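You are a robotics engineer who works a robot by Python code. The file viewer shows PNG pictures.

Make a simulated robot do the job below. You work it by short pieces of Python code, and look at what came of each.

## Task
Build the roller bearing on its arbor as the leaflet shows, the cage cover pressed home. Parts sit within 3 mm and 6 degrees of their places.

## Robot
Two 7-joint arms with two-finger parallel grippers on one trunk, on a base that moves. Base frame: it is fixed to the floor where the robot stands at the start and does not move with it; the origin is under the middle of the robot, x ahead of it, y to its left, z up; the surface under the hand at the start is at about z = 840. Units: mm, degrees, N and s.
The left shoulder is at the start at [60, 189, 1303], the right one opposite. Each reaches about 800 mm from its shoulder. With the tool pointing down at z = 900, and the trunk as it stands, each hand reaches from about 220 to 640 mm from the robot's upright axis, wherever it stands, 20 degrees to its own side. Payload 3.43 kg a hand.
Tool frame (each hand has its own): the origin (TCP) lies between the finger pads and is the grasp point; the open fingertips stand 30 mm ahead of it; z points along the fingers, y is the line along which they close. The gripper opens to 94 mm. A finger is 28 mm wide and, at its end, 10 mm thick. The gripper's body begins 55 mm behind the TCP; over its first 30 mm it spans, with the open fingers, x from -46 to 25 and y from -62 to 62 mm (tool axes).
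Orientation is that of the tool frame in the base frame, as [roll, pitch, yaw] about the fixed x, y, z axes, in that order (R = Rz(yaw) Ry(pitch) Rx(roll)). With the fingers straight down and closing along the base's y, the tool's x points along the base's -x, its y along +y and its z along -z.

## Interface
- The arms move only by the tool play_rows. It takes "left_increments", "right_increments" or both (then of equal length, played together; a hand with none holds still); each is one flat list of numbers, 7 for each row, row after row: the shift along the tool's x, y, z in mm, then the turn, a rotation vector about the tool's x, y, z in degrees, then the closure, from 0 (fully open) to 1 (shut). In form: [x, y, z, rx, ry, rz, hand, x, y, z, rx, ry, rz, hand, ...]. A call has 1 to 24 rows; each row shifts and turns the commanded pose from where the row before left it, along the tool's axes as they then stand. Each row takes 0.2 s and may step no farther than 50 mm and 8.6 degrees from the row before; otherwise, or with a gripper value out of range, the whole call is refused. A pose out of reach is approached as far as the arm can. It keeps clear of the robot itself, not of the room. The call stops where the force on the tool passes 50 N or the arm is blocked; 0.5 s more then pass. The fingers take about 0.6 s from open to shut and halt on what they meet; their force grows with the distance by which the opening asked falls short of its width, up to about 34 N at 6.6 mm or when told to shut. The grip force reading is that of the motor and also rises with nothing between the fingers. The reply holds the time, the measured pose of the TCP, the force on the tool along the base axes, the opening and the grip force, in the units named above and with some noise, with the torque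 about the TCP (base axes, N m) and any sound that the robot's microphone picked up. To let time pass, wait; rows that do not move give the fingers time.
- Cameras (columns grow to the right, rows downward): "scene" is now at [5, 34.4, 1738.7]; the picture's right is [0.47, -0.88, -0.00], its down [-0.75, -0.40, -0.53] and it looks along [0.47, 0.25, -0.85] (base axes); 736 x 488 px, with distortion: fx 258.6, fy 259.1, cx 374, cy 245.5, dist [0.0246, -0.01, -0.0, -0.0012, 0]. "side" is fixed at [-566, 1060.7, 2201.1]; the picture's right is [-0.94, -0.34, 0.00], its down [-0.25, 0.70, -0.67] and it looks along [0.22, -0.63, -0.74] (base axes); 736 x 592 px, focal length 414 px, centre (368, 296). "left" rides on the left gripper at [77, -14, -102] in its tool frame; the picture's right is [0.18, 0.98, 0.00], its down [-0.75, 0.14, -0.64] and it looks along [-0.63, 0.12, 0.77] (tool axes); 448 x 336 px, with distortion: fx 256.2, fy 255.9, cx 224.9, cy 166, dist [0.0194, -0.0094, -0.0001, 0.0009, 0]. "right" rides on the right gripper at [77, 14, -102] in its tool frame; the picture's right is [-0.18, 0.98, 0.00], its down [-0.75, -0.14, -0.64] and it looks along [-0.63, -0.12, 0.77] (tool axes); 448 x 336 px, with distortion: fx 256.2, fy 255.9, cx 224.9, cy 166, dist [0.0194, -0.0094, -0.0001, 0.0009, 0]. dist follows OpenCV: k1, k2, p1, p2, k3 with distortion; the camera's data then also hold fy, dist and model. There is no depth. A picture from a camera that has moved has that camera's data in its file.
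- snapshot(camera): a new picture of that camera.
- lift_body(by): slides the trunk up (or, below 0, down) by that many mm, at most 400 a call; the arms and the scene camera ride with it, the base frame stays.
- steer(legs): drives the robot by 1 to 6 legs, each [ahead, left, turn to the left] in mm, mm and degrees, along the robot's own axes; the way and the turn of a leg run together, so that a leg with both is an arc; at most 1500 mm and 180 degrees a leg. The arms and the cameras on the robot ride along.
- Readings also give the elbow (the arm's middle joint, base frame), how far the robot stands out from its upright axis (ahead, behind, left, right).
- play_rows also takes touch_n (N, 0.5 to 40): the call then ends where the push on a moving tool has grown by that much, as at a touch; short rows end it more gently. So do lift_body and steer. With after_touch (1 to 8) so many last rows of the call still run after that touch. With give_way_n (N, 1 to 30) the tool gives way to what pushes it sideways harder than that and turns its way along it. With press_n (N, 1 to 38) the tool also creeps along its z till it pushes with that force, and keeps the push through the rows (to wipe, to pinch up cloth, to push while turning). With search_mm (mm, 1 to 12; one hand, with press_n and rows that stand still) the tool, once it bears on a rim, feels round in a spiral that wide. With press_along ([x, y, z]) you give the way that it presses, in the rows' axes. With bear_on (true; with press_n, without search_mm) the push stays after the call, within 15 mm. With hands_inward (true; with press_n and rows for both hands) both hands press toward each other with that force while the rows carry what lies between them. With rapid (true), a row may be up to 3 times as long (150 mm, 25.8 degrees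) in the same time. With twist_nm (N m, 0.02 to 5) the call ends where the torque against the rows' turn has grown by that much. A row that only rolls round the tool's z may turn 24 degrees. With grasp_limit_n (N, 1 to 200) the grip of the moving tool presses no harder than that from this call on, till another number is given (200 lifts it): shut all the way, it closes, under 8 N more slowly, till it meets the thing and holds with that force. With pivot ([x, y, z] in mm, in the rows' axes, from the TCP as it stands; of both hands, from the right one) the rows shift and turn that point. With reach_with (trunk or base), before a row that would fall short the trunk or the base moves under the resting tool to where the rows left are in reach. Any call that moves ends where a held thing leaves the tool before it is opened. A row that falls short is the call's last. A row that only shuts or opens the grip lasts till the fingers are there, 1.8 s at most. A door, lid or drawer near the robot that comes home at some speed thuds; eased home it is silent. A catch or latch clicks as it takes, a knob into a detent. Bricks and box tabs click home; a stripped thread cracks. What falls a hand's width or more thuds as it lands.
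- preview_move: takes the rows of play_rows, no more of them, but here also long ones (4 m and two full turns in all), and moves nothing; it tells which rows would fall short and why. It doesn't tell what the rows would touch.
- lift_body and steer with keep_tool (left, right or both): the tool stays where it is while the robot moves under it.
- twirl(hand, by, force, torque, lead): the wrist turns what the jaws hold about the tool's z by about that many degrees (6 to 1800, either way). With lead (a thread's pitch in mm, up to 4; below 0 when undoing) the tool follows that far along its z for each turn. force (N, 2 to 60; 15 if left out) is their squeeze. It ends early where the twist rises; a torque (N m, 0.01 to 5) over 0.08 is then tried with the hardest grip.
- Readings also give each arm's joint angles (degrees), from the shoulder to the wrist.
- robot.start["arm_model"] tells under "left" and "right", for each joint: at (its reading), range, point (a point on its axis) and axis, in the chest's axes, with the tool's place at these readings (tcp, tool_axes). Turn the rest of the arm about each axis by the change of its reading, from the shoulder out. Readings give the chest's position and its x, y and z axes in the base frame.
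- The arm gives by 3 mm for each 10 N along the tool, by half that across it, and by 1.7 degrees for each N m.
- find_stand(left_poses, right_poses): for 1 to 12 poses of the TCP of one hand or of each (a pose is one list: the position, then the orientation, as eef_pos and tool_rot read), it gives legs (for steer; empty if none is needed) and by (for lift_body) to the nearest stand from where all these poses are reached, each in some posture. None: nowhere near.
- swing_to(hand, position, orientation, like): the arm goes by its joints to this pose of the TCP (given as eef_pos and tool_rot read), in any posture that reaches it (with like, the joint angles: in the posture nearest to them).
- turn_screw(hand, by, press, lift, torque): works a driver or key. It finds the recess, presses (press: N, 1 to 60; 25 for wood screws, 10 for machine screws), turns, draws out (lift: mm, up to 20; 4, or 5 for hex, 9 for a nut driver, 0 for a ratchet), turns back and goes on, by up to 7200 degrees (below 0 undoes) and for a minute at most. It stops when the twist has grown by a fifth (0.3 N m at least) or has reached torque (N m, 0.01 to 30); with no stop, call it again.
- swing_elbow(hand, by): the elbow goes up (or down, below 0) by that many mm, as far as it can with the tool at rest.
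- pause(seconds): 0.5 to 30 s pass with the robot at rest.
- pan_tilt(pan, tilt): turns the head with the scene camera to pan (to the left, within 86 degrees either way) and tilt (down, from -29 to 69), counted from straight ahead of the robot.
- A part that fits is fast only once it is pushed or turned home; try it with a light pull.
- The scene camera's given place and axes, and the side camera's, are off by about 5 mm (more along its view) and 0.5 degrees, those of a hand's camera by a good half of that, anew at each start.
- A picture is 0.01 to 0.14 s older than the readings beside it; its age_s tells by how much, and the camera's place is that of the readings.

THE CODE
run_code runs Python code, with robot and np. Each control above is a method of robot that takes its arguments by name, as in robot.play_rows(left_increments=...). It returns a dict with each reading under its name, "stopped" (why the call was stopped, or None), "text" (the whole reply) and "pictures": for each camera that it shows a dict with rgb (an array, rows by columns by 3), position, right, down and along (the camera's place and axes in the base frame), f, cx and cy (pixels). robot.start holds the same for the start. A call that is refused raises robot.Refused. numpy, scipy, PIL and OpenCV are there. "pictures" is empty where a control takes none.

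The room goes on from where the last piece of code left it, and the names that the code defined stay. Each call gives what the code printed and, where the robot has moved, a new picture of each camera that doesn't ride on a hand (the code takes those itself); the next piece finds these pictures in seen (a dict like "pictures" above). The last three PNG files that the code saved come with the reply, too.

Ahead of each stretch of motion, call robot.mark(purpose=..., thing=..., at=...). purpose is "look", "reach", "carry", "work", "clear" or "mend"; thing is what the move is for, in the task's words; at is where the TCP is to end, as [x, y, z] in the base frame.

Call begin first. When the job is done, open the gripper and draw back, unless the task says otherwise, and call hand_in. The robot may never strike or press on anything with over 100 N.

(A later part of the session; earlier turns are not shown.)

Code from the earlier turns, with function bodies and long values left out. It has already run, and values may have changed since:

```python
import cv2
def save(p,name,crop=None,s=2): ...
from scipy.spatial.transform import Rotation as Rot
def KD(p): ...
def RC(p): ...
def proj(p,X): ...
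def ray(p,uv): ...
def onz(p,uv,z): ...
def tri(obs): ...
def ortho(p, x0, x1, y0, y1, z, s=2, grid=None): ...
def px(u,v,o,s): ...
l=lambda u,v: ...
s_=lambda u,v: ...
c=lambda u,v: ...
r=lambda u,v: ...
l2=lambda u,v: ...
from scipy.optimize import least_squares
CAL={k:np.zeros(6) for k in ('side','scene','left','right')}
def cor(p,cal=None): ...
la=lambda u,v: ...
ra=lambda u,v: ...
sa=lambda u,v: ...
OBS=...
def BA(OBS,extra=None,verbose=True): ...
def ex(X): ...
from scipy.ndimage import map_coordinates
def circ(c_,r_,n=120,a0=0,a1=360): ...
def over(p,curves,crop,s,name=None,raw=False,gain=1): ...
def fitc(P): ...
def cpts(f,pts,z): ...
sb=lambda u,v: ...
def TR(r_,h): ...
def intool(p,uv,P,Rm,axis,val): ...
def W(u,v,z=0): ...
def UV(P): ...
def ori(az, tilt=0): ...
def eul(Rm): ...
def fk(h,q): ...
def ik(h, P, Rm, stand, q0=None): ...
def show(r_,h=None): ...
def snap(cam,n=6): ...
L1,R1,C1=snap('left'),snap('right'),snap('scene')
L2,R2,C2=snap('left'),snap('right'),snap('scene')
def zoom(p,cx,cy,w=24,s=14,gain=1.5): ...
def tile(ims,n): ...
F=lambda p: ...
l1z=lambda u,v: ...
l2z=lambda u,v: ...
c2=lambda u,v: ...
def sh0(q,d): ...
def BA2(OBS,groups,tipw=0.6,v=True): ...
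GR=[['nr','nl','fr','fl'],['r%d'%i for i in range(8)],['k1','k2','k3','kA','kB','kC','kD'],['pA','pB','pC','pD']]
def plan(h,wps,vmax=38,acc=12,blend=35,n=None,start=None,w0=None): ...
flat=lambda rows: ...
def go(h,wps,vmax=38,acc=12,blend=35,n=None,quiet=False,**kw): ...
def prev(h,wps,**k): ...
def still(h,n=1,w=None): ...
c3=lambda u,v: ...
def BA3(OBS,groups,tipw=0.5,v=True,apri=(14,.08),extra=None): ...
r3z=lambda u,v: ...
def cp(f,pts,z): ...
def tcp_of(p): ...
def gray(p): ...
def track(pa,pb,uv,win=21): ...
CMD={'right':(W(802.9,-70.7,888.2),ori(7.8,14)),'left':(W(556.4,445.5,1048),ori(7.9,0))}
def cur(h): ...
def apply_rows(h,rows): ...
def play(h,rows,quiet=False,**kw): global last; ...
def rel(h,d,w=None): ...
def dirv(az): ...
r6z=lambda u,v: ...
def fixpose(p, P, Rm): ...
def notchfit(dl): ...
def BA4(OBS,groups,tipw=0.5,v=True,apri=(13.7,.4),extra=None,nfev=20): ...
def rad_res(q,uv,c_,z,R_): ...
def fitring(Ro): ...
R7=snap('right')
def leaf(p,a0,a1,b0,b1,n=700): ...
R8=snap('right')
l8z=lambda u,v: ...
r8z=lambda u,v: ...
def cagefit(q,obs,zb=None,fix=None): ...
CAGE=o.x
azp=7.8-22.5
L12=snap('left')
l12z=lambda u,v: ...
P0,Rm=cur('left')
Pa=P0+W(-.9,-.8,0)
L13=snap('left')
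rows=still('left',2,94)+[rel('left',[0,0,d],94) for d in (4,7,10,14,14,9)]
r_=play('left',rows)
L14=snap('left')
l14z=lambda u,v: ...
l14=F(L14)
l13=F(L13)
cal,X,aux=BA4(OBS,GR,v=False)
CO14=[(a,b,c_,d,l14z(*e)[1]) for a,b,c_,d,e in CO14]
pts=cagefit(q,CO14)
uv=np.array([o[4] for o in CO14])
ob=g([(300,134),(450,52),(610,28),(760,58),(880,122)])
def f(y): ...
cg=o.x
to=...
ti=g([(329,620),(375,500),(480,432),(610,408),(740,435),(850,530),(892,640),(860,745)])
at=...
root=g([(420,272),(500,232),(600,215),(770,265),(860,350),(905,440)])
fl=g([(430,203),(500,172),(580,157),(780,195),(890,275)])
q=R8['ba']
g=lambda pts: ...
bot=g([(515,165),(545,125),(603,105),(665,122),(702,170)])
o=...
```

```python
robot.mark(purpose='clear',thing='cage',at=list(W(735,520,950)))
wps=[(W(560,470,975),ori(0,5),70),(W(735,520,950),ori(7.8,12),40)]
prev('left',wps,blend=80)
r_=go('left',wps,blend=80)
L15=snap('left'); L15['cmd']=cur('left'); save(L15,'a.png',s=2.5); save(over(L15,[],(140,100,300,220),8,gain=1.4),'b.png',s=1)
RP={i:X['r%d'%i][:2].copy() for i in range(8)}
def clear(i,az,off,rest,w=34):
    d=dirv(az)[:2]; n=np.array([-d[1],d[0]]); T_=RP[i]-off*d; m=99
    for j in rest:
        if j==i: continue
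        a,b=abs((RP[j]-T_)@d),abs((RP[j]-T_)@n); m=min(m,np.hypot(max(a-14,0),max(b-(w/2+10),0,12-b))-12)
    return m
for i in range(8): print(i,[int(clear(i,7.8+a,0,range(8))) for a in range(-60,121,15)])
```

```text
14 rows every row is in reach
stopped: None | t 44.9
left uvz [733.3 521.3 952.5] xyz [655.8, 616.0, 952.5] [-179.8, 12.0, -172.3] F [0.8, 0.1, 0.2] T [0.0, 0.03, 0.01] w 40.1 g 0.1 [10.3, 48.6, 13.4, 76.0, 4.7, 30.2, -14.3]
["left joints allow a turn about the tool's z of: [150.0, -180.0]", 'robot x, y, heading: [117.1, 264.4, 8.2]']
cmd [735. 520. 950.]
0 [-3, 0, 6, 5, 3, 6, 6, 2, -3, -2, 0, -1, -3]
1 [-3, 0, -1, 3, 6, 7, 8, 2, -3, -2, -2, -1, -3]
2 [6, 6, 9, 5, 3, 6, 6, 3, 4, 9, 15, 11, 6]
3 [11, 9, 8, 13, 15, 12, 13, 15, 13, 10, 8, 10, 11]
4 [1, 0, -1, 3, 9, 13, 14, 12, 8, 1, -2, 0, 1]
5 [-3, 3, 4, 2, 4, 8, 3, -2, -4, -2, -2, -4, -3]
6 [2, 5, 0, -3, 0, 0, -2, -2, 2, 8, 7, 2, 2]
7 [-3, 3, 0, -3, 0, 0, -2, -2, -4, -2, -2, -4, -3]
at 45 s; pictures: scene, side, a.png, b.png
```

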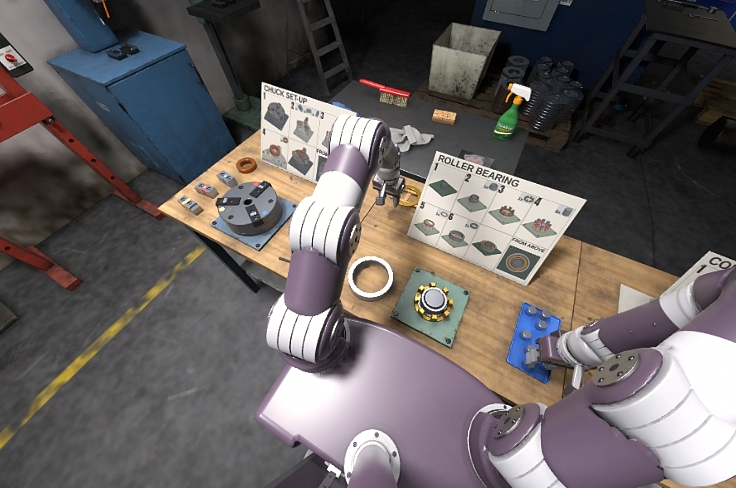

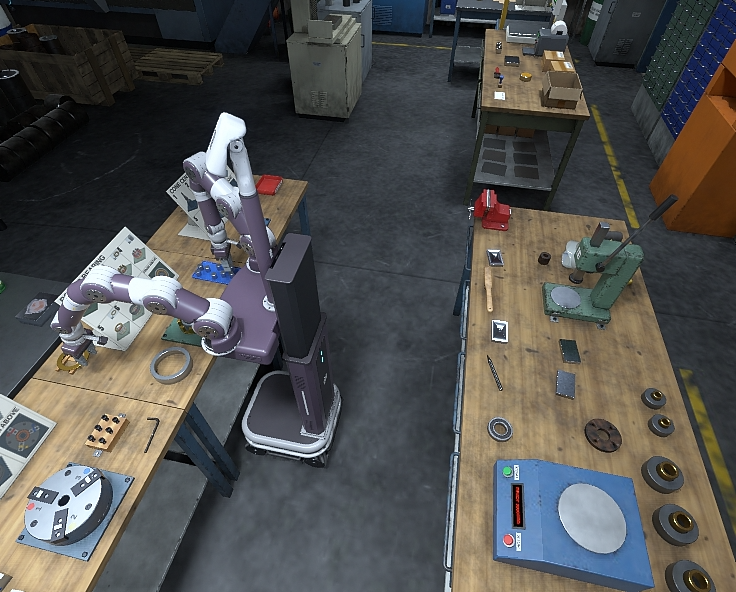

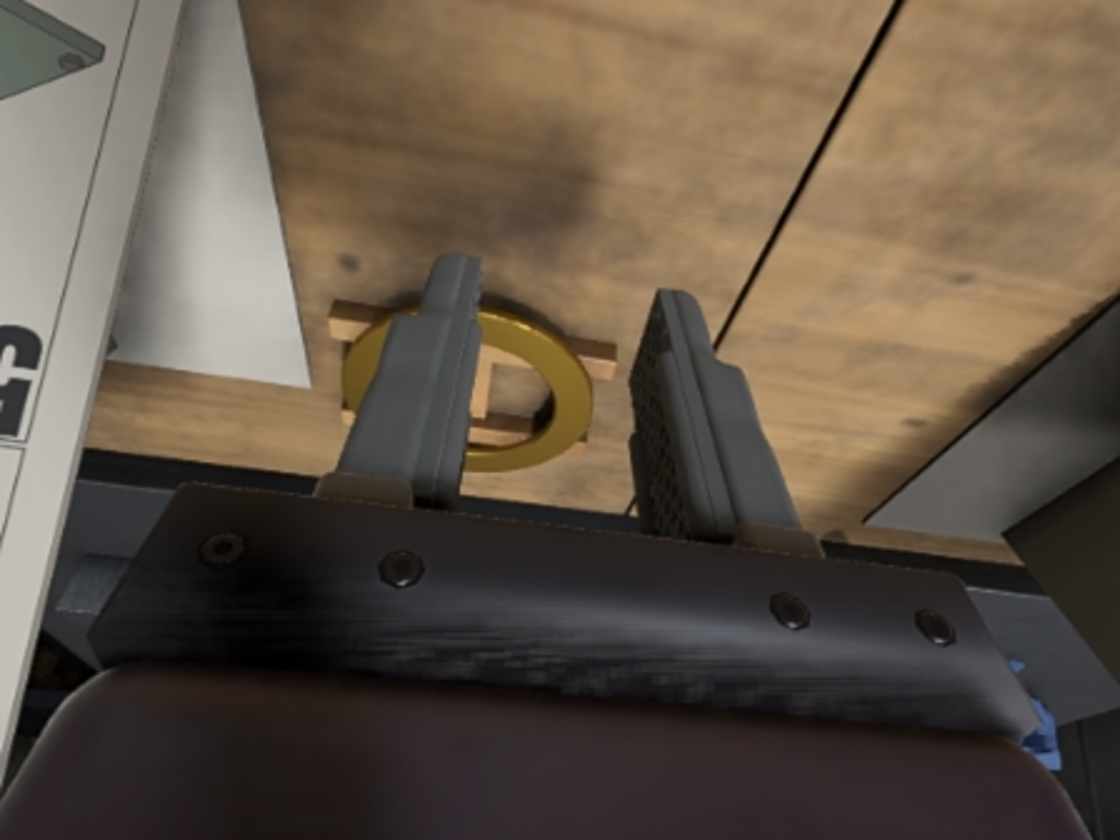

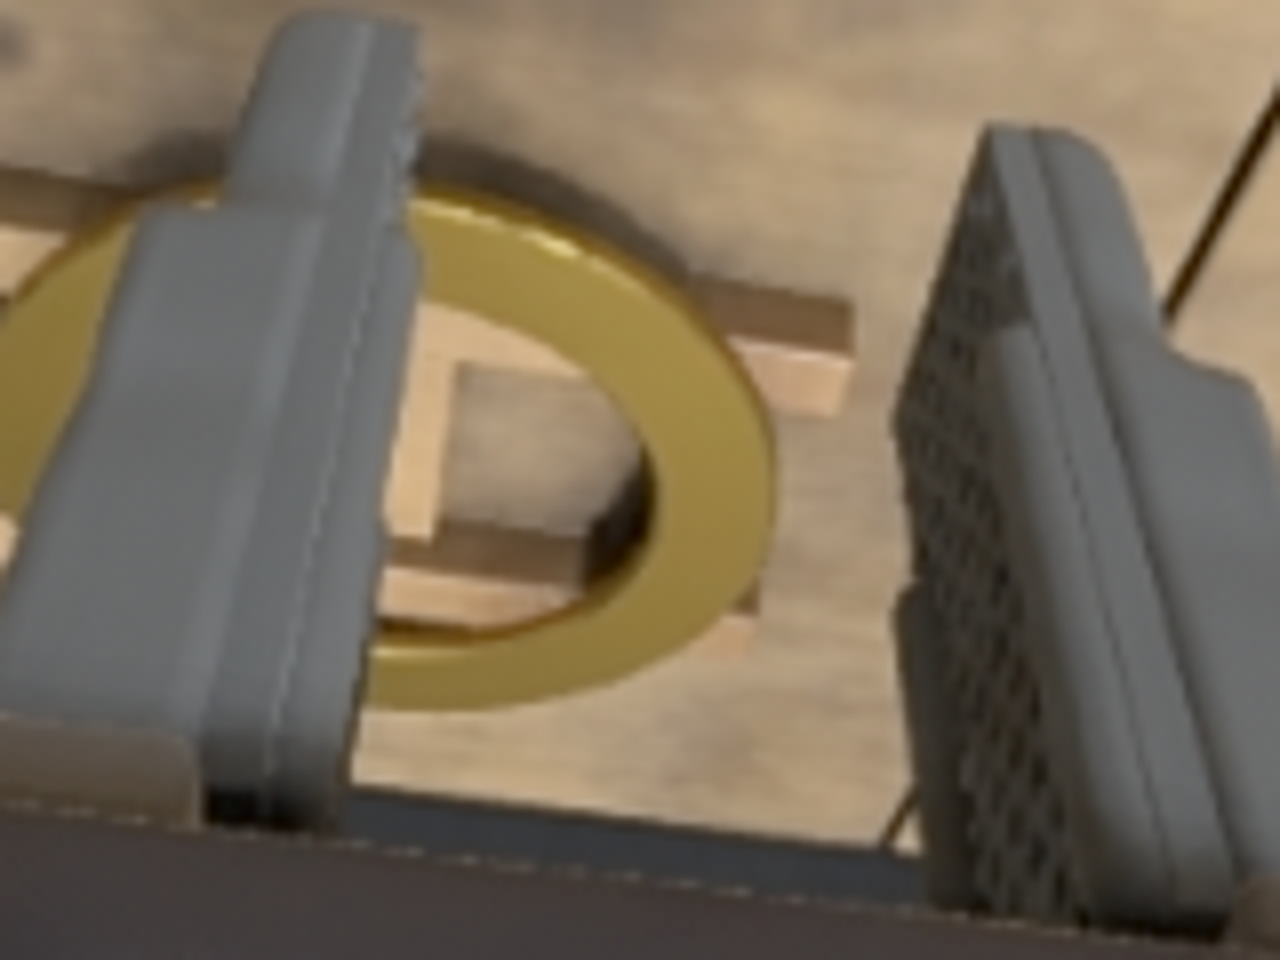

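```python
def truetcp(p): return tcp_of(p)[0]+p['ba']['position']-cor(p)['position']
print(UV(truetcp(R8)),UV(cur('right')[0]))
CMD['right']=(0.3*cur('right')[0]+0.7*truetcp(R8),cur('right')[1])
BC=W(486.6,249.0); PH=8.2; RPIT=50.6; ZP=891.2; ZH=941.5
def pocket(k): return BC+RPIT*dirv(PH+k)
JOBS=[(0,15,225,45),(4,40,45,45),(3,65,270,90),(2,70,90,90),(1,30,180,0),(5,12,0,0),(6,-55,135,-45),(7,-45,315,-45)]
def offs(j):
    i,a,k,b=JOBS[j]; return 3. if np.cos(np.radians(k-b))<0 else -3.   # roller ahead of the TCP by this
rest=list(range(8))
for j,(i,a,k,b) in enumerate(JOBS): print(j,i,round(clear(i,7.8+a,offs(j),rest),1)); rest.remove(i)
def pickpose(j):
    i,a,k,b=JOBS[j]; return np.r_[RP[i],ZP]-offs(j)*dirv(7.8+a),ori(7.8+a)
def placepose(j,z=ZH):
    i,a,k,b=JOBS[j]; return pocket(k)-offs(j)*dirv(PH+b)+[0,0,z],ori(PH+b)
Pp,Rp=pickpose(0)
robot.mark(purpose='reach',thing='roller',at=list(Pp))
rows,_=plan('right',[(Pp+[0,0,18],Rp,34),(Pp,Rp,34)],vmax=15,acc=7)
r_=play('right',rows+still('right',1,30)+still('right',2,10))
R9=snap('right'); R9['cmd']=cur('right'); save(R9,'a.png',s=2.5); save(over(R9,[],(180,70,280,180),10,gain=1.4),'b.png',s=1)
```

```text
[450.9 -39.3 935.9] [451.4 -40.  935. ]
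0 0 6.2
1 4 16.5
2 3 13.4
3 2 20.3
4 1 49.6
5 5 6.2
6 6 12.8
7 7 99
stopped: None | t 47.5
right uvz [447.7 -41.6 891.5] xyz [449.2, 19.5, 891.5] [-180.0, 0.0, -157.2] F [0.19, 0.02, 0.09] T [0.04, 0.0, 0.0] w 23.1 g 33.9 [23.1, 22.1, 37.6, 119.8, 10.1, 0.3, -48.0]
["right joints allow a turn about the tool's z of: [360.0, -290.0]", 'robot x, y, heading: [117.1, 264.4, 8.2]']
cmd [448.5 -40.6 891.2]
at 47 s; pictures: scene, side, a.png, b.png
```

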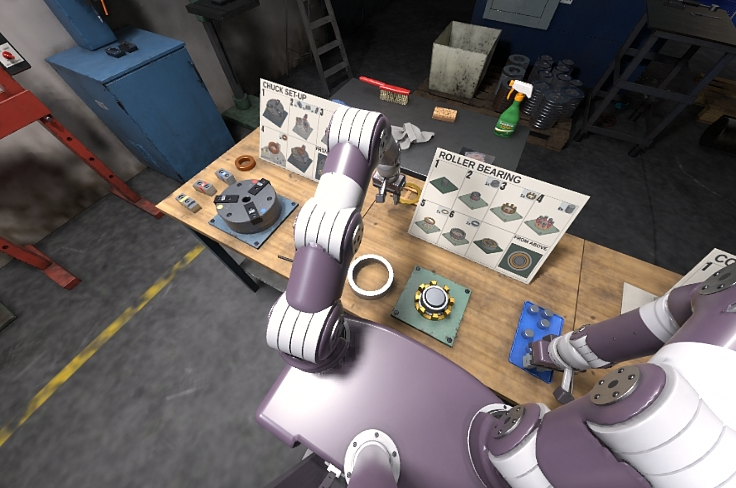

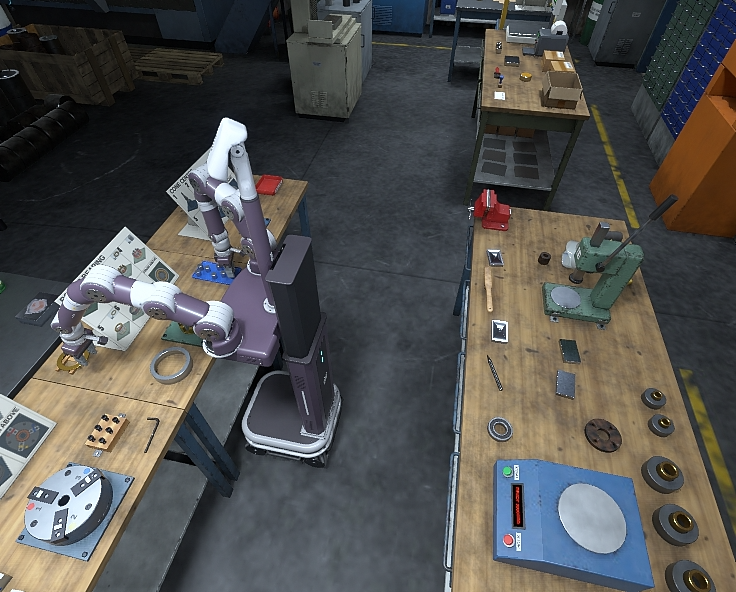

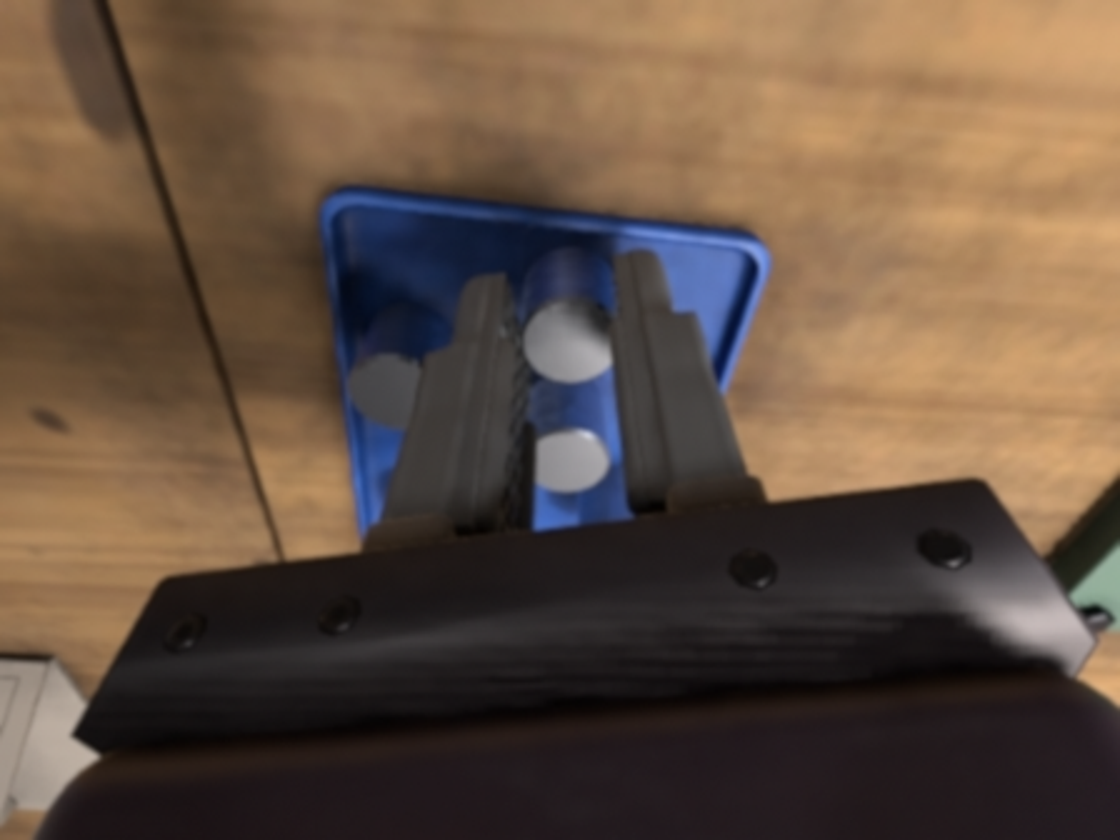

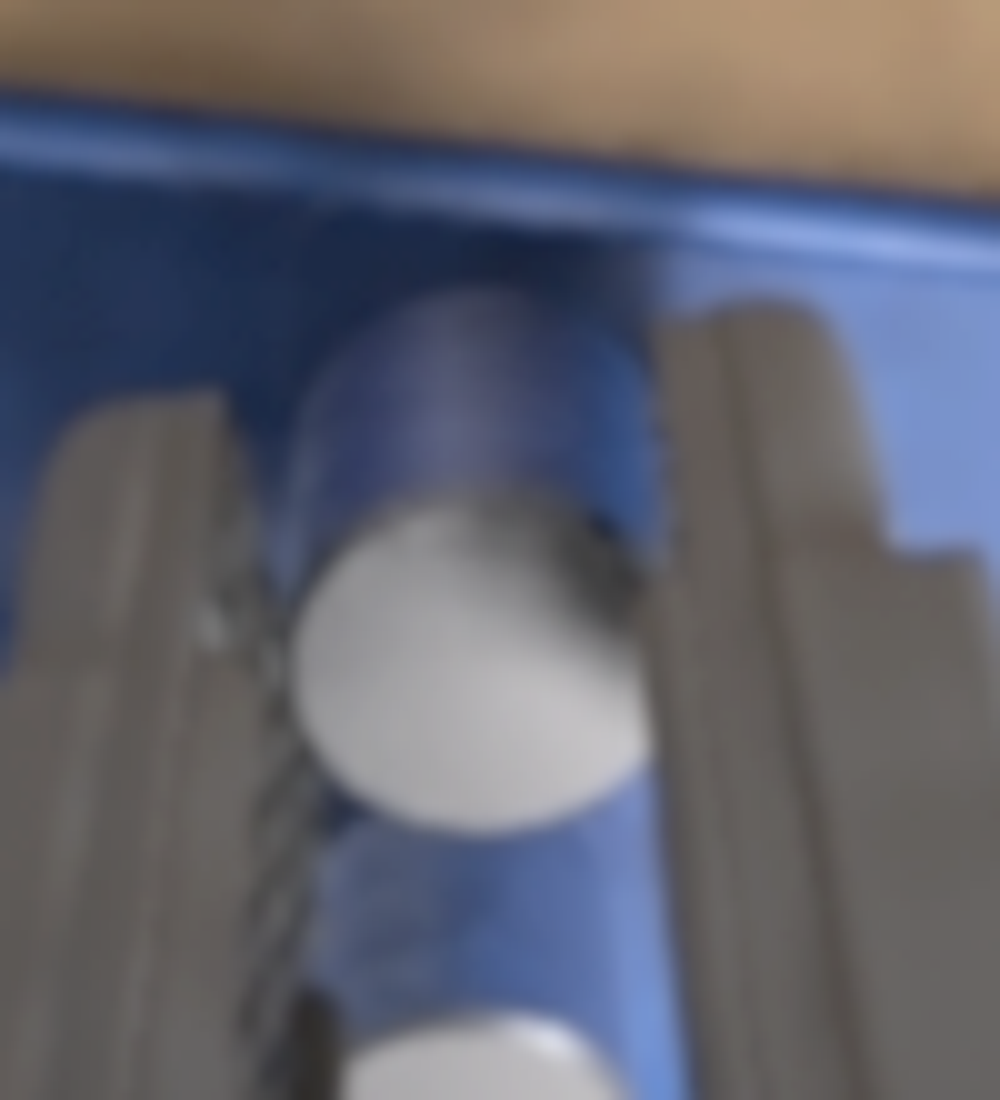

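```python
from scipy.ndimage import gaussian_filter
def edges(p,q,c_,R_,angs,rng=3.5,pol=0):
    # sub-pixel edge points along a level circle; pol=+1: brighter inside
    g_=gaussian_filter(np.sqrt(p['rgb'].astype(float).mean(2)),0.6); t=np.radians(angs); d=np.c_[np.cos(t),np.sin(t),0*t]
    a=proj(q,c_+R_*d); tn=proj(q,c_+R_*np.c_[np.cos(t+.01),np.sin(t+.01),0*t])-a; n=np.c_[tn[:,1],-tn[:,0]]; n/=np.linalg.norm(n,axis=1)[:,None]
    n*=np.sign(((proj(q,c_+(R_+1)*d)-a)*n).sum(1))[:,None]
    s=np.arange(-rng-.5,rng+.51,.25); out=[];wt=[]
    for a_,n_ in zip(a,n):
        xy=a_+s[:,None]*n_; v=map_coordinates(g_,[xy[:,1],xy[:,0]],order=3,mode='nearest',prefilter=False); gr=-(v[4:]-v[:-4]); gr=np.abs(gr) if pol==0 else gr*pol
        k=np.argmax(gr)
        if 0<k<len(gr)-1 and gr[k]>0.12:
            dk=0.5*(gr[k-1]-gr[k+1])/(gr[k-1]-2*gr[k]+gr[k+1]-1e-9); out.append(a_+(s[k+2]+.25*dk)*n_); wt.append(gr[k])
    return np.array(out),np.array(wt)
def fitedge(p,q,c_,R_,angs,pol=0,freeR=False,rngs=(4,2.5,1.5)):
    c_=np.array(c_,float)
    for rng in rngs:
        uv,wt=edges(p,q,c_,R_,angs,rng,pol); w_=np.minimum(wt/np.median(wt),1.)
        o=least_squares(lambda x:rad_res(q,uv,x,c_[2],x[2] if freeR else R_)*w_,np.r_[c_[:2],R_] if freeR else c_[:2],loss='cauchy',f_scale=.25)
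        c_[:2]=o.x[:2]; R_=o.x[2] if freeR else R_
    return c_,R_,float(np.median(np.abs(o.fun))),len(uv)
def azof(Rm): return np.degrees(np.arctan2(-Rm[1,0],-Rm[0,0]))
def cam_at(p,P,Rm): return cor(fixpose(p,P,Rm))
def roller_in_hand(p,e=7.,off=3):
    P,Rm=p['cmd']; q=cam_at(p,P,Rm); az=azof(Rm)
    c_,R_,err,n=fitedge(p,q,P+Rm@[-off,0,30-e],11.7,az+np.r_[np.arange(-95,40,4),np.arange(150,266,4)],pol=1,freeR=True)
    return c_,((c_-P)@Rm).round(2),round(R_,2),round(err,2),n
print(roller_in_hand(R9))
q=cam_at(R9,*R9['cmd']); print('r1',UV(fitedge(R9,q,X['r1'],11.7,22.8+np.r_[np.arange(-40,220,5)],1)[0]),UV(X['r1']),'k1',UV(onz(q,F(R9)(50,420)[1],839)),UV(X['k1']))
def carry(j):
    Ph,Rh=placepose(j); P0,Rm=cur('right'); k=JOBS[j][2]
    robot.mark(purpose='carry',thing='roller',at=list(placepose(j,916.5)[0]))
    mid=P0+(Ph-P0)*0.45; mid[2]=958
    wps=[(P0+[0,0,36],Rm),(mid,Rot.from_rotvec(Rot.from_matrix(Rh@Rm.T).as_rotvec()*.5).as_matrix()@Rm),(Ph+[0,0,14],Rh),(Ph,Rh)]
    rows,_=plan('right',wps,vmax=40,acc=11,blend=45); pv=robot.preview_move(right_increments=flat(rows))['text']
    assert 'every row' in pv,pv
    return play('right',rows)
r_=carry(0)
R10=snap('right'); R10['cmd']=cur('right'); save(R10,'a.png',s=2.5); print(roller_in_hand(R10))
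```

```text
(array([453.12064357,  21.60895397, 868.2       ]), array([-3.34, -0.39, 23.  ]), np.float64(11.37), 0.07, 57)
r1 [490.9 -38.  868.3] [489.9 -37.5 868.3] k1 [ 513.3 -200.   839. ] [ 513.2 -198.8  839. ]
stopped: None | t 50.1
right uvz [447.  210.7 939.5] xyz [414.3, 269.4, 939.5] [-179.8, -0.2, -127.0] F [0.0, -0.9, -0.7] T [0.02, -0.03, 0.0] w 23.1 g 33.8 [-33.5, 23.3, 20.8, 126.5, -0.9, 9.5, -10.8]
["right joints allow a turn about the tool's z of: [180.0, -160.0]", 'robot x, y, heading: [117.1, 264.4, 8.2]']
cmd [449.  210.8 941.5]
(array([418.5273304 , 272.24014522, 918.5       ]), array([-3.34, -0.41, 23.  ]), np.float64(11.64), 0.08, 56)
at 50 s; pictures: scene, side, a.png
```

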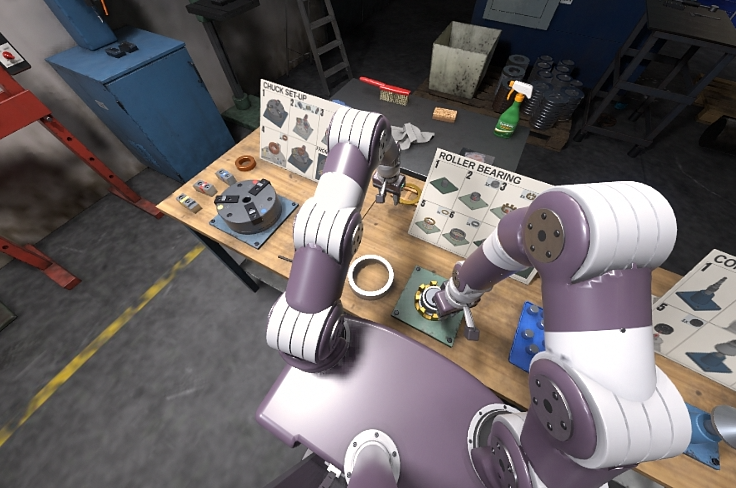

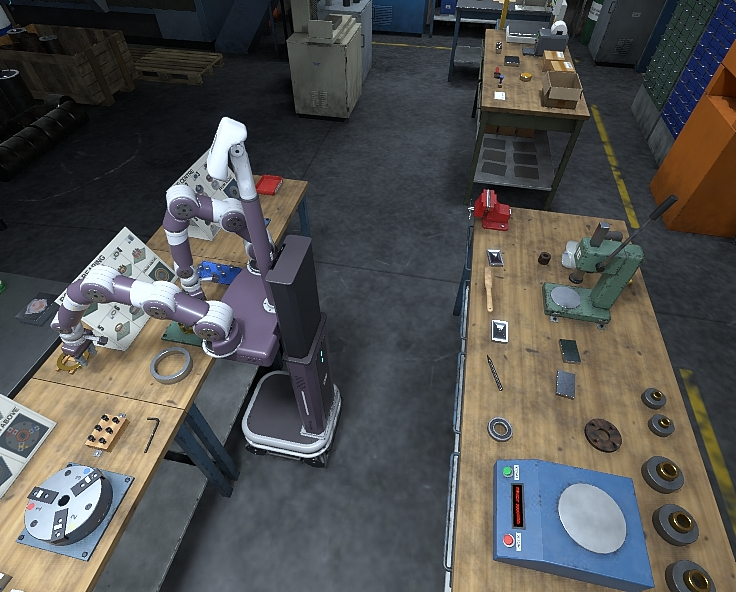

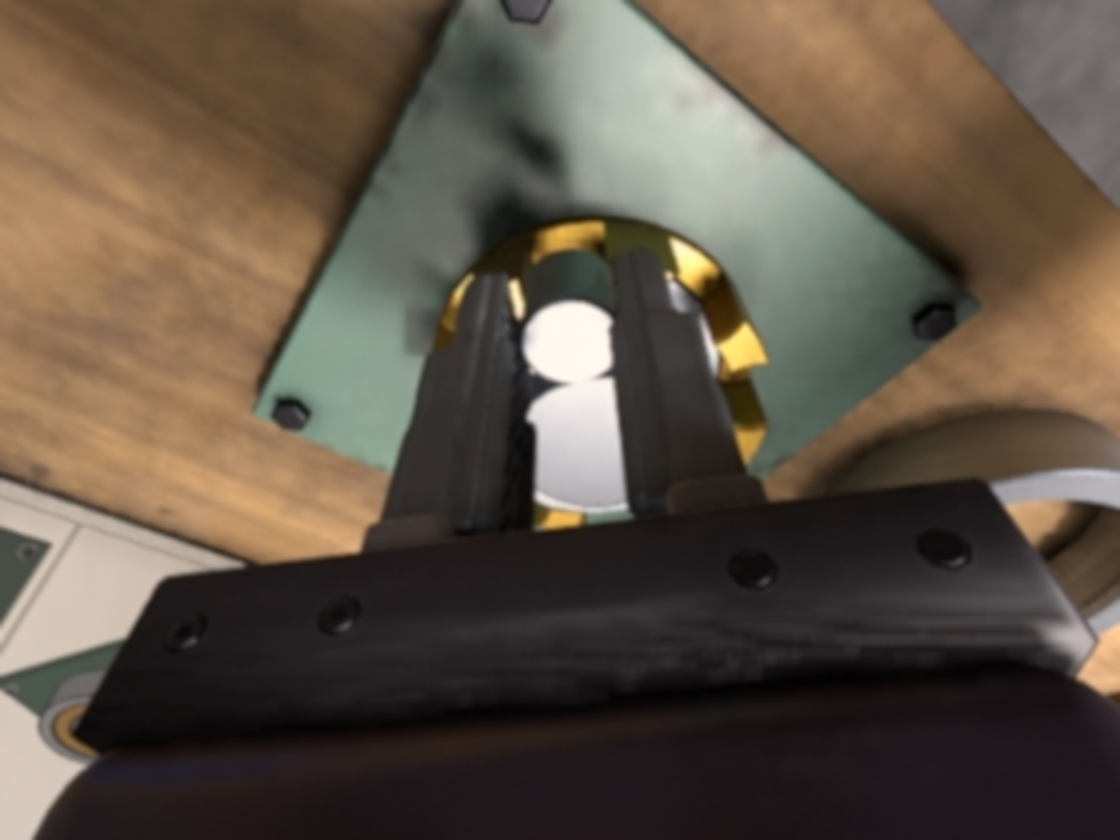

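```python
BOLT={n:np.r_[X[n][:2],855.2] for n in('nr','nl','fr','fl')}
def find_bolts(p,q,dbg=None):
    out={}
    for n,B in BOLT.items():
        uv=proj(q,B)
        if (B-q['position'])@q['along']<30 or not(7<uv[0]<440 and 7<uv[1]<260): continue
        im=ortho(dict(q,rgb=p['rgb']),B[0]-10.5,B[0]+10.5,B[1]-10.5,B[1]+10.5,B[2],4).astype(float)[:84,:84]
        gn=(im[...,1]-im[...,0])/(im.sum(2)+30); yy,xx=np.mgrid[:84,:84]; rr=np.hypot(yy-42,xx-42)/4
        ring=(rr>8.8)&(rr<10.5); lum=im[...,1]; g0=np.median(lum[ring]); gg=np.median(gn[ring])
        if gg<0.025 or np.mean(gn[ring]>0.4*gg)<0.8: continue
        dgr=im[...,1]-im[...,0]; d0=np.median(dgr[ring]); d1=np.median(dgr[rr<4]); m=(dgr<(d0+d1)/2)&(rr<10)
        nlab,lab=cv2.connectedComponents(m.astype(np.uint8)); m=lab==lab[42,42]
        if lab[42,42]==0 or not 90<m.sum()/16<260: continue
        cy,cx=yy[m].mean(),xx[m].mean(); Pw=np.array([B[0]+10.5-cy/4,B[1]+10.5-cx/4,B[2]]); out[n]=proj(q,Pw)
        if dbg is not None: d_=im.copy(); d_[m&~cv2.erode(m.astype(np.uint8),np.ones((3,3))).astype(bool)]=(255,0,0); dbg.append(cv2.resize(d_.astype(np.uint8),None,fx=3,fy=3))
    return out
def locate(p,dbg=None,more=(),sig=1.0):
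    # true TCP pose of a hand picture from the bolts, with the picture's own pose and the commanded pose as priors
    P,Rm=tcp_of(p); Pc=p['cmd'][0] if 'cmd' in p else P; P0=(P+Pc)/2; q=cam_at(p,P0,Rm); b=find_bolts(p,q,dbg)
    obs=[(BOLT[n],uv) for n,uv in b.items()]+list(more)
    def f(d):
        q2=dict(q,position=q['position']+d); return np.r_[np.ravel([(proj(q2,B)-uv)/.4 for B,uv in obs]),d/sig]
    o=least_squares(f,np.zeros(3),loss='soft_l1'); Pt=P0+o.x
    print('bolts',list(b),'res',(o.fun[:-3]*.4).round(1),'true-cmd',UV(Pt-Pc),'true-pic',UV(Pt-P))
    return Pt,Rm,cam_at(p,Pt,Rm)
def cagecurves(c_=None,ph=165.7,z0=853.4):
    c_=cg if c_ is None else c_; Ro,Ri,ao,ai,hb,ht=CAGE[4:]; cv=[]
    for k in range(8):
        a=ph+45*k; cv+=[circ([c_[0],c_[1],z0+ht],Ro,8,a-ao,a+ao),circ([c_[0],c_[1],z0+ht],Ri,6,a-ai,a+ai),circ([c_[0],c_[1],z0+hb],Ro,10,a+ao,a+45-ao)]
    return np.vstack(cv)
for p in (L14,R7):
    dbg=[]; Pt,Rm,q=locate(p,dbg); 
print(UV(truetcp(L14)-tcp_of(L14)[0]))
dbg=[]; Pt,Rt,q=locate(R10,dbg); save(np.hstack(dbg),'b.png',s=1)
rh=roller_in_hand(R10)[1]; rb=Pt+Rt@[rh[0],rh[1],47.5]; print('roller bottom',UV(rb),'pocket',UV(pocket(225)))
save(over(dict(q,rgb=R10['rgb']),[cagecurves(),circ(W(487.3,249.6,896.3),26.7),circ(rb,12,60),circ(Pt+Rt@rh,11.7,60),circ(BC+[0,0,891],36.6)],(165,75,320,220),8,raw=True,gain=1.3),'a.png',s=1)
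```

```text
bolts ['nr', 'fr'] res [-0.3  0.2  0.5 -0.9] true-cmd [ 0.5 -0.3 -1.3] true-pic [-0.8  0.2 -0.2]
bolts [] res [] true-cmd [0. 0. 0.] true-pic [0. 0. 0.]
[-0.9  0.6 -0.2]
bolts ['fr'] res [ 0.  -0.2] true-cmd [-2.1  0.5 -2.1] true-pic [-0.2 -1.2 -0.5]
roller bottom [449.4 213.2 891.9] pocket [451.1 213.    0. ]
at 50 s; pictures: b.png, a.png
```

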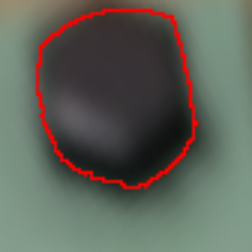

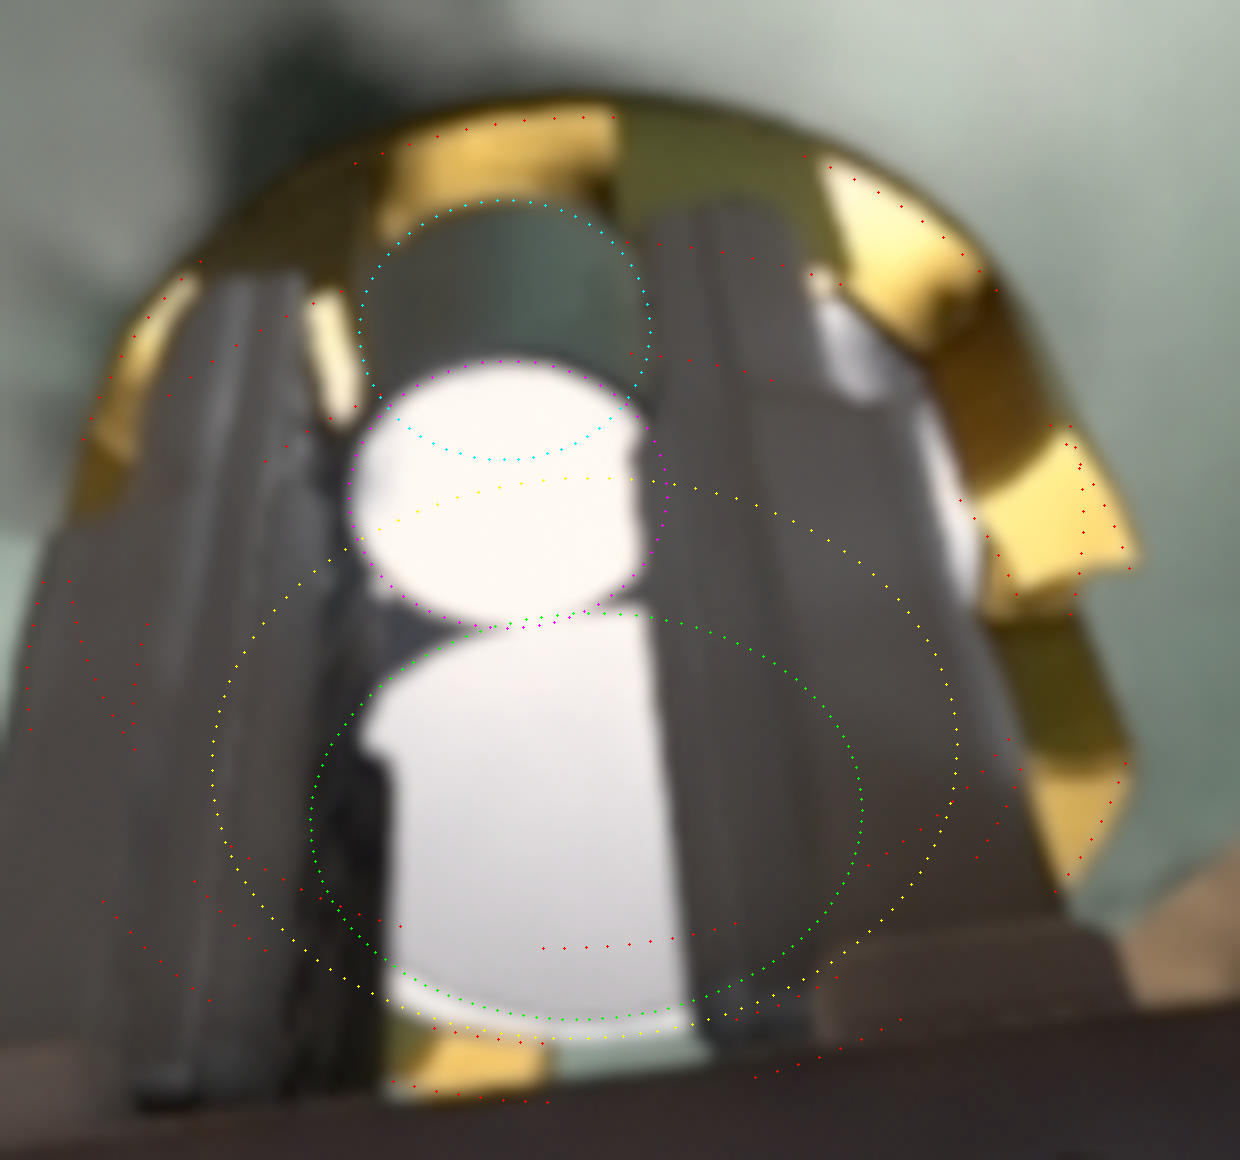

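```python
PC=np.mean([X[n] for n in('nr','nl','fr','fl')],0); PC[2]=853.5
pa=np.radians(7.8-0.1); PU=np.array([np.cos(pa),np.sin(pa),0]); PV=np.array([-np.sin(pa),np.cos(pa),0])
def handmask(p,q,P,Rm,w,roller=None,extra=None):
    m=np.zeros(p['rgb'].shape[:2],np.uint8)
    def box(x0,x1,y0,y1,z0,z1):
        c_=np.array([[x,y,z] for x in(x0,x1) for y in(y0,y1) for z in(z0,z1)])@Rm.T+P
        cv2.fillConvexPoly(m,cv2.convexHull(proj(q,c_).round().astype(np.int32)),1)
    for s in(1,-1):
        box(-14.5,14.5,s*(w/2),s*(w/2+11),0,30.5); box(-14.5,14.5,s*w/2,s*(w/2+15.5),-45,4); box(-16,16,s*(w/2+5),s*(w/2+20),-55,-38)
    pl=np.array([[0,226],[72,190],[448,232],[448,336],[0,336]]) if p['cam']=='left' else np.array([[0,240],[62,228],[396,188],[448,200],[448,336],[0,336]])
    cv2.fillPoly(m,[pl.astype(np.int32)],1)
    if roller is not None: box(roller-12.5,roller+12.5,-12.5,12.5,22,48)
    if extra is not None: cv2.fillConvexPoly(m,cv2.convexHull(proj(q,extra).round().astype(np.int32)),1)
    return cv2.dilate(m,np.ones((5,5),np.uint8))
def find_edge(img,a,n,rng,pol,thr):
    s=np.arange(-rng-.5,rng+.51,.25); xy=a+s[:,None]*n; v=map_coordinates(img,[xy[:,1],xy[:,0]],order=1,mode='nearest'); gr=-(v[4:]-v[:-4]); gr=np.abs(gr) if pol==0 else gr*pol
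    k=np.argmax(gr)
    if 0<k<len(gr)-1 and gr[k]>thr: return s[k+2]+.25*0.5*(gr[k-1]-gr[k+1])/(gr[k-1]-2*gr[k]+gr[k+1]-1e-9)
PHALF=93.2
def feats(q,arb=True,cage=True):
    Fs=[]  # point, outward dir, tangent, image kind, polarity, group
    cp_=q['position']
    for gi,(d,t) in enumerate(((PU,PV),(-PU,PV),(PV,PU),(-PV,PU))):
        if (cp_-PC)@d>PHALF-15: continue      # that side's face shows
        for s in np.arange(-86,87,4.): Fs.append((PC+PHALF*d+s*t,d,t,'g',1,'plate%d'%gi))
    if arb:
        for a in np.arange(0,360,5): d=dirv(a); Fs.append((ARBT+26.7*d,d,dirv(a+90),'l',1,'arb')) if d@(cp_-ARBT)>0.35*np.linalg.norm((cp_-ARBT)[:2]) else None
    if cage:
        c_=np.r_[cg[:2],853.9]
        for a in np.arange(0,360,3): d=dirv(a); Fs.append((c_+55.4*d,d,dirv(a+90),'y',1,'cage')) if d@(cp_-c_)>62 else None
    return Fs
ARBT=W(487.3,249.6,896.3)
def locate(p,w=23,roller=None,extra=None,name=None,sig=1.2,crop=(0,0,448,230),s=3,curves=(),**kw):
    P,Rm=tcp_of(p); Pc=p['cmd'][0] if 'cmd' in p else P; P0=0.65*P+0.35*Pc; d=np.zeros(3); rgb=gaussian_filter(p['rgb'].astype(float),(.6,.6,0))
    IM={'g':rgb[...,1]-rgb[...,0],'l':rgb.mean(2),'y':(rgb[...,0]-rgb[...,1])-0.5*rgb[...,1]}
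    for rng in (4,2.5,1.8):
        q=cam_at(p,P0+d,Rm); m=handmask(p,q,P0+d,Rm,w,roller,extra); ob=[]
        asm=np.vstack([circ(BC+[0,0,853],57,24),circ(BC+[0,0,893],57,24)]); ma=np.zeros_like(m); cv2.fillConvexPoly(ma,cv2.convexHull(proj(q,asm).round().astype(np.int32)),1)
        for B,o_,t,kind,pol,gname in feats(q,**kw):
            if (B-q['position'])@q['along']<40: continue
            a=proj(q,B)
            if not(5<a[0]<442 and 5<a[1]<330) or m[int(a[1]),int(a[0])] or (gname[0]=='p' and ma[int(a[1]),int(a[0])]): continue
            tn=proj(q,B+t*.5)-a; n=np.array([tn[1],-tn[0]]); n/=np.linalg.norm(n); n*=np.sign((proj(q,B+o_*.5)-a)@n)
            e=find_edge(IM[kind],a,n,rng,pol,3.)
            if e is not None: ob.append((B,a+e*n,n,gname))
        Bs=np.array([o[0] for o in ob]); E=np.array([o[1] for o in ob]); N=np.array([o[2] for o in ob]); G=np.array([o[3] for o in ob]); q0=cam_at(p,P0,Rm)
        cnt=np.array([(G==g_).sum() for g_ in G]); wt=1/np.sqrt(np.maximum(cnt/4.,1))
        res=lambda x:((proj(dict(q0,position=q0['position']+x),Bs)-E)*N).sum(1)
        o=least_squares(lambda x:np.r_[np.arcsinh(res(x)/.6)*.6*wt/.5,x/sig],d); d=o.x
    Pt=P0+d; q=cam_at(p,Pt,Rm); r_=res(d)
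    print({str(g_):(int((G==g_).sum()),round(float(np.median(r_[G==g_])),2)) for g_ in sorted(set(G))},'true-cmd',UV(Pt-Pc),'true-pic',UV(Pt-P))
    if name:
        im=over(dict(q,rgb=p['rgb']),list(curves),crop,s,raw=True,gain=1.3)
        for u,v in (E-crop[:2]+.5)*s-.5: cv2.circle(im,(int(u),int(v)),1,(255,255,0),-1)
        save(im,name,s=1)
    return Pt,Rm,q
_=locate(L14,94); _=locate(L12,92,arb=False,cage=False); _=locate(R2,94,cage=False); print(UV(truetcp(R2)-tcp_of(R2)[0])); _=locate(R1,94,cage=False); print(UV(truetcp(R1)-tcp_of(R1)[0]))
Pt,Rt,q=locate(R10,23,-3.3,name='a.png',curves=[cagecurves()])
rb=Pt+Rt@[rh[0],rh[1],47.5]; print('roller bottom',UV(rb),'pocket',UV(pocket(225)))
print([ (n,(proj(q,X[n])-F(R10)(*uv)[1]).round(1)) for n,uv in (('nl',(936,325)),('fr',(289,417)))])
```

```text
{'arb': (28, 0.0), 'cage': (36, 0.27), 'plate0': (19, 0.28), 'plate2': (22, -0.29), 'plate3': (25, -0.17)} true-cmd [ 1.1 -0.2 -1.9] true-pic [-0.2  0.2 -0.8]
{'plate0': (6, 0.26), 'plate2': (24, -0.13), 'plate3': (19, -0.17)} true-cmd [ 2.3 -0.2 -0.5] true-pic [ 0.9  0.1 -1.5]
{'arb': (28, 0.47), 'plate0': (28, 0.09), 'plate2': (24, -0.01), 'plate3': (32, -0.68)} true-cmd [ 1.   0.8 -2.2] true-pic [ 1.   0.8 -2.2]
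[ 1.1  0.1 -0.9]
{'arb': (10, 0.21), 'plate0': (44, 0.06), 'plate2': (19, -0.15), 'plate3': (28, -0.69)} true-cmd [ 0.2  0.5 -1.7] true-pic [ 0.2  0.5 -1.7]
[0.5 0.1 0.2]
{'cage': (38, -0.03), 'plate0': (12, 0.06), 'plate2': (19, -0.09)} true-cmd [-1.2  0.6 -2.1] true-pic [ 0.8 -1.1 -0.5]
roller bottom [450.3 213.3 891.8] pocket [451.1 213.    0. ]
[('nl', array([-1.3, -0.9])), ('fr', array([ 0., -1.]))]
at 50 s; pictures: a.png
```

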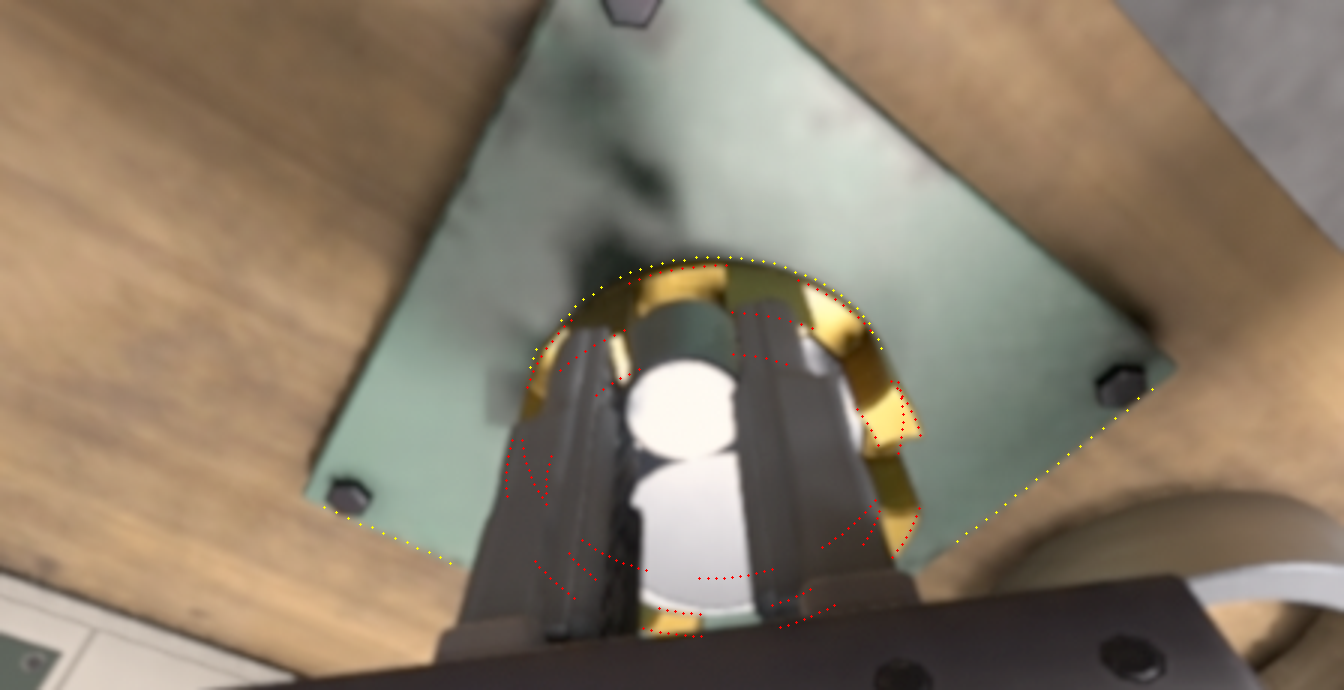

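```python
PHALF=93.6
def lower(j,shift,dz,touch=4):
    robot.mark(purpose='carry',thing='roller',at=list(cur('right')[0]+shift-[0,0,dz]))
    n=int(np.ceil((dz-2)/4.6)); rows=[rel('right',np.asarray(shift)+[0,0,-2])]+[rel('right',[0,0,-(dz-2)/n])]*n
    return play('right',rows,touch_n=touch)
r_=lower(0,W(1.1,-.3),23.2)
R11=snap('right'); R11['cmd']=cur('right')
Pt,Rt,q=locate(R11,23,-3.3); rh=roller_in_hand(R11)[1]; rb=Pt+Rt@[rh[0],rh[1],47.5]; print(rh,'roller bottom',UV(rb),'pocket',UV(pocket(225)))
save(over(dict(q,rgb=R11['rgb']),[cagecurves(),circ(ARBT,26.7),circ(rb,12,60)],(155,75,330,220),7,raw=True,gain=1.3),'a.png',s=1)
```

```text
stopped: stopped in row 5 (right hand): the force on the tool changed by as much as was asked; the commanded pose now lies on the row's line, as far along as the tool got | t 51.5
right uvz [448.3 210.  930.9] xyz [415.7, 268.9, 930.9] [-179.8, -0.2, -127.0] F [0.2, 0.5, -0.6] T [0.01, 0.02, -0.02] w 23.1 g 34.0 [-33.3, 24.9, 21.7, 125.5, -1.1, 8.0, -10.7]
["right joints allow a turn about the tool's z of: [180.0, -160.0]", 'robot x, y, heading: [117.1, 264.4, 8.2]', "stopped in row 5 (right hand): the force on the tool changed by as much as was asked; the commanded pose now lies on the row's line, as far along as the tool got"]
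cmd [448.3 210.  930.9]
{'arb': (10, 0.37), 'cage': (34, -0.29), 'plate0': (12, 0.01), 'plate2': (19, 0.06)} true-cmd [ 0.   1.1 -0.8] true-pic [ 0.2 -1.3 -1.3]
[-3.44 -0.3  23.  ] roller bottom [451.  213.1 882.6] pocket [451.1 213.    0. ]
at 52 s; pictures: scene, side, a.png
```

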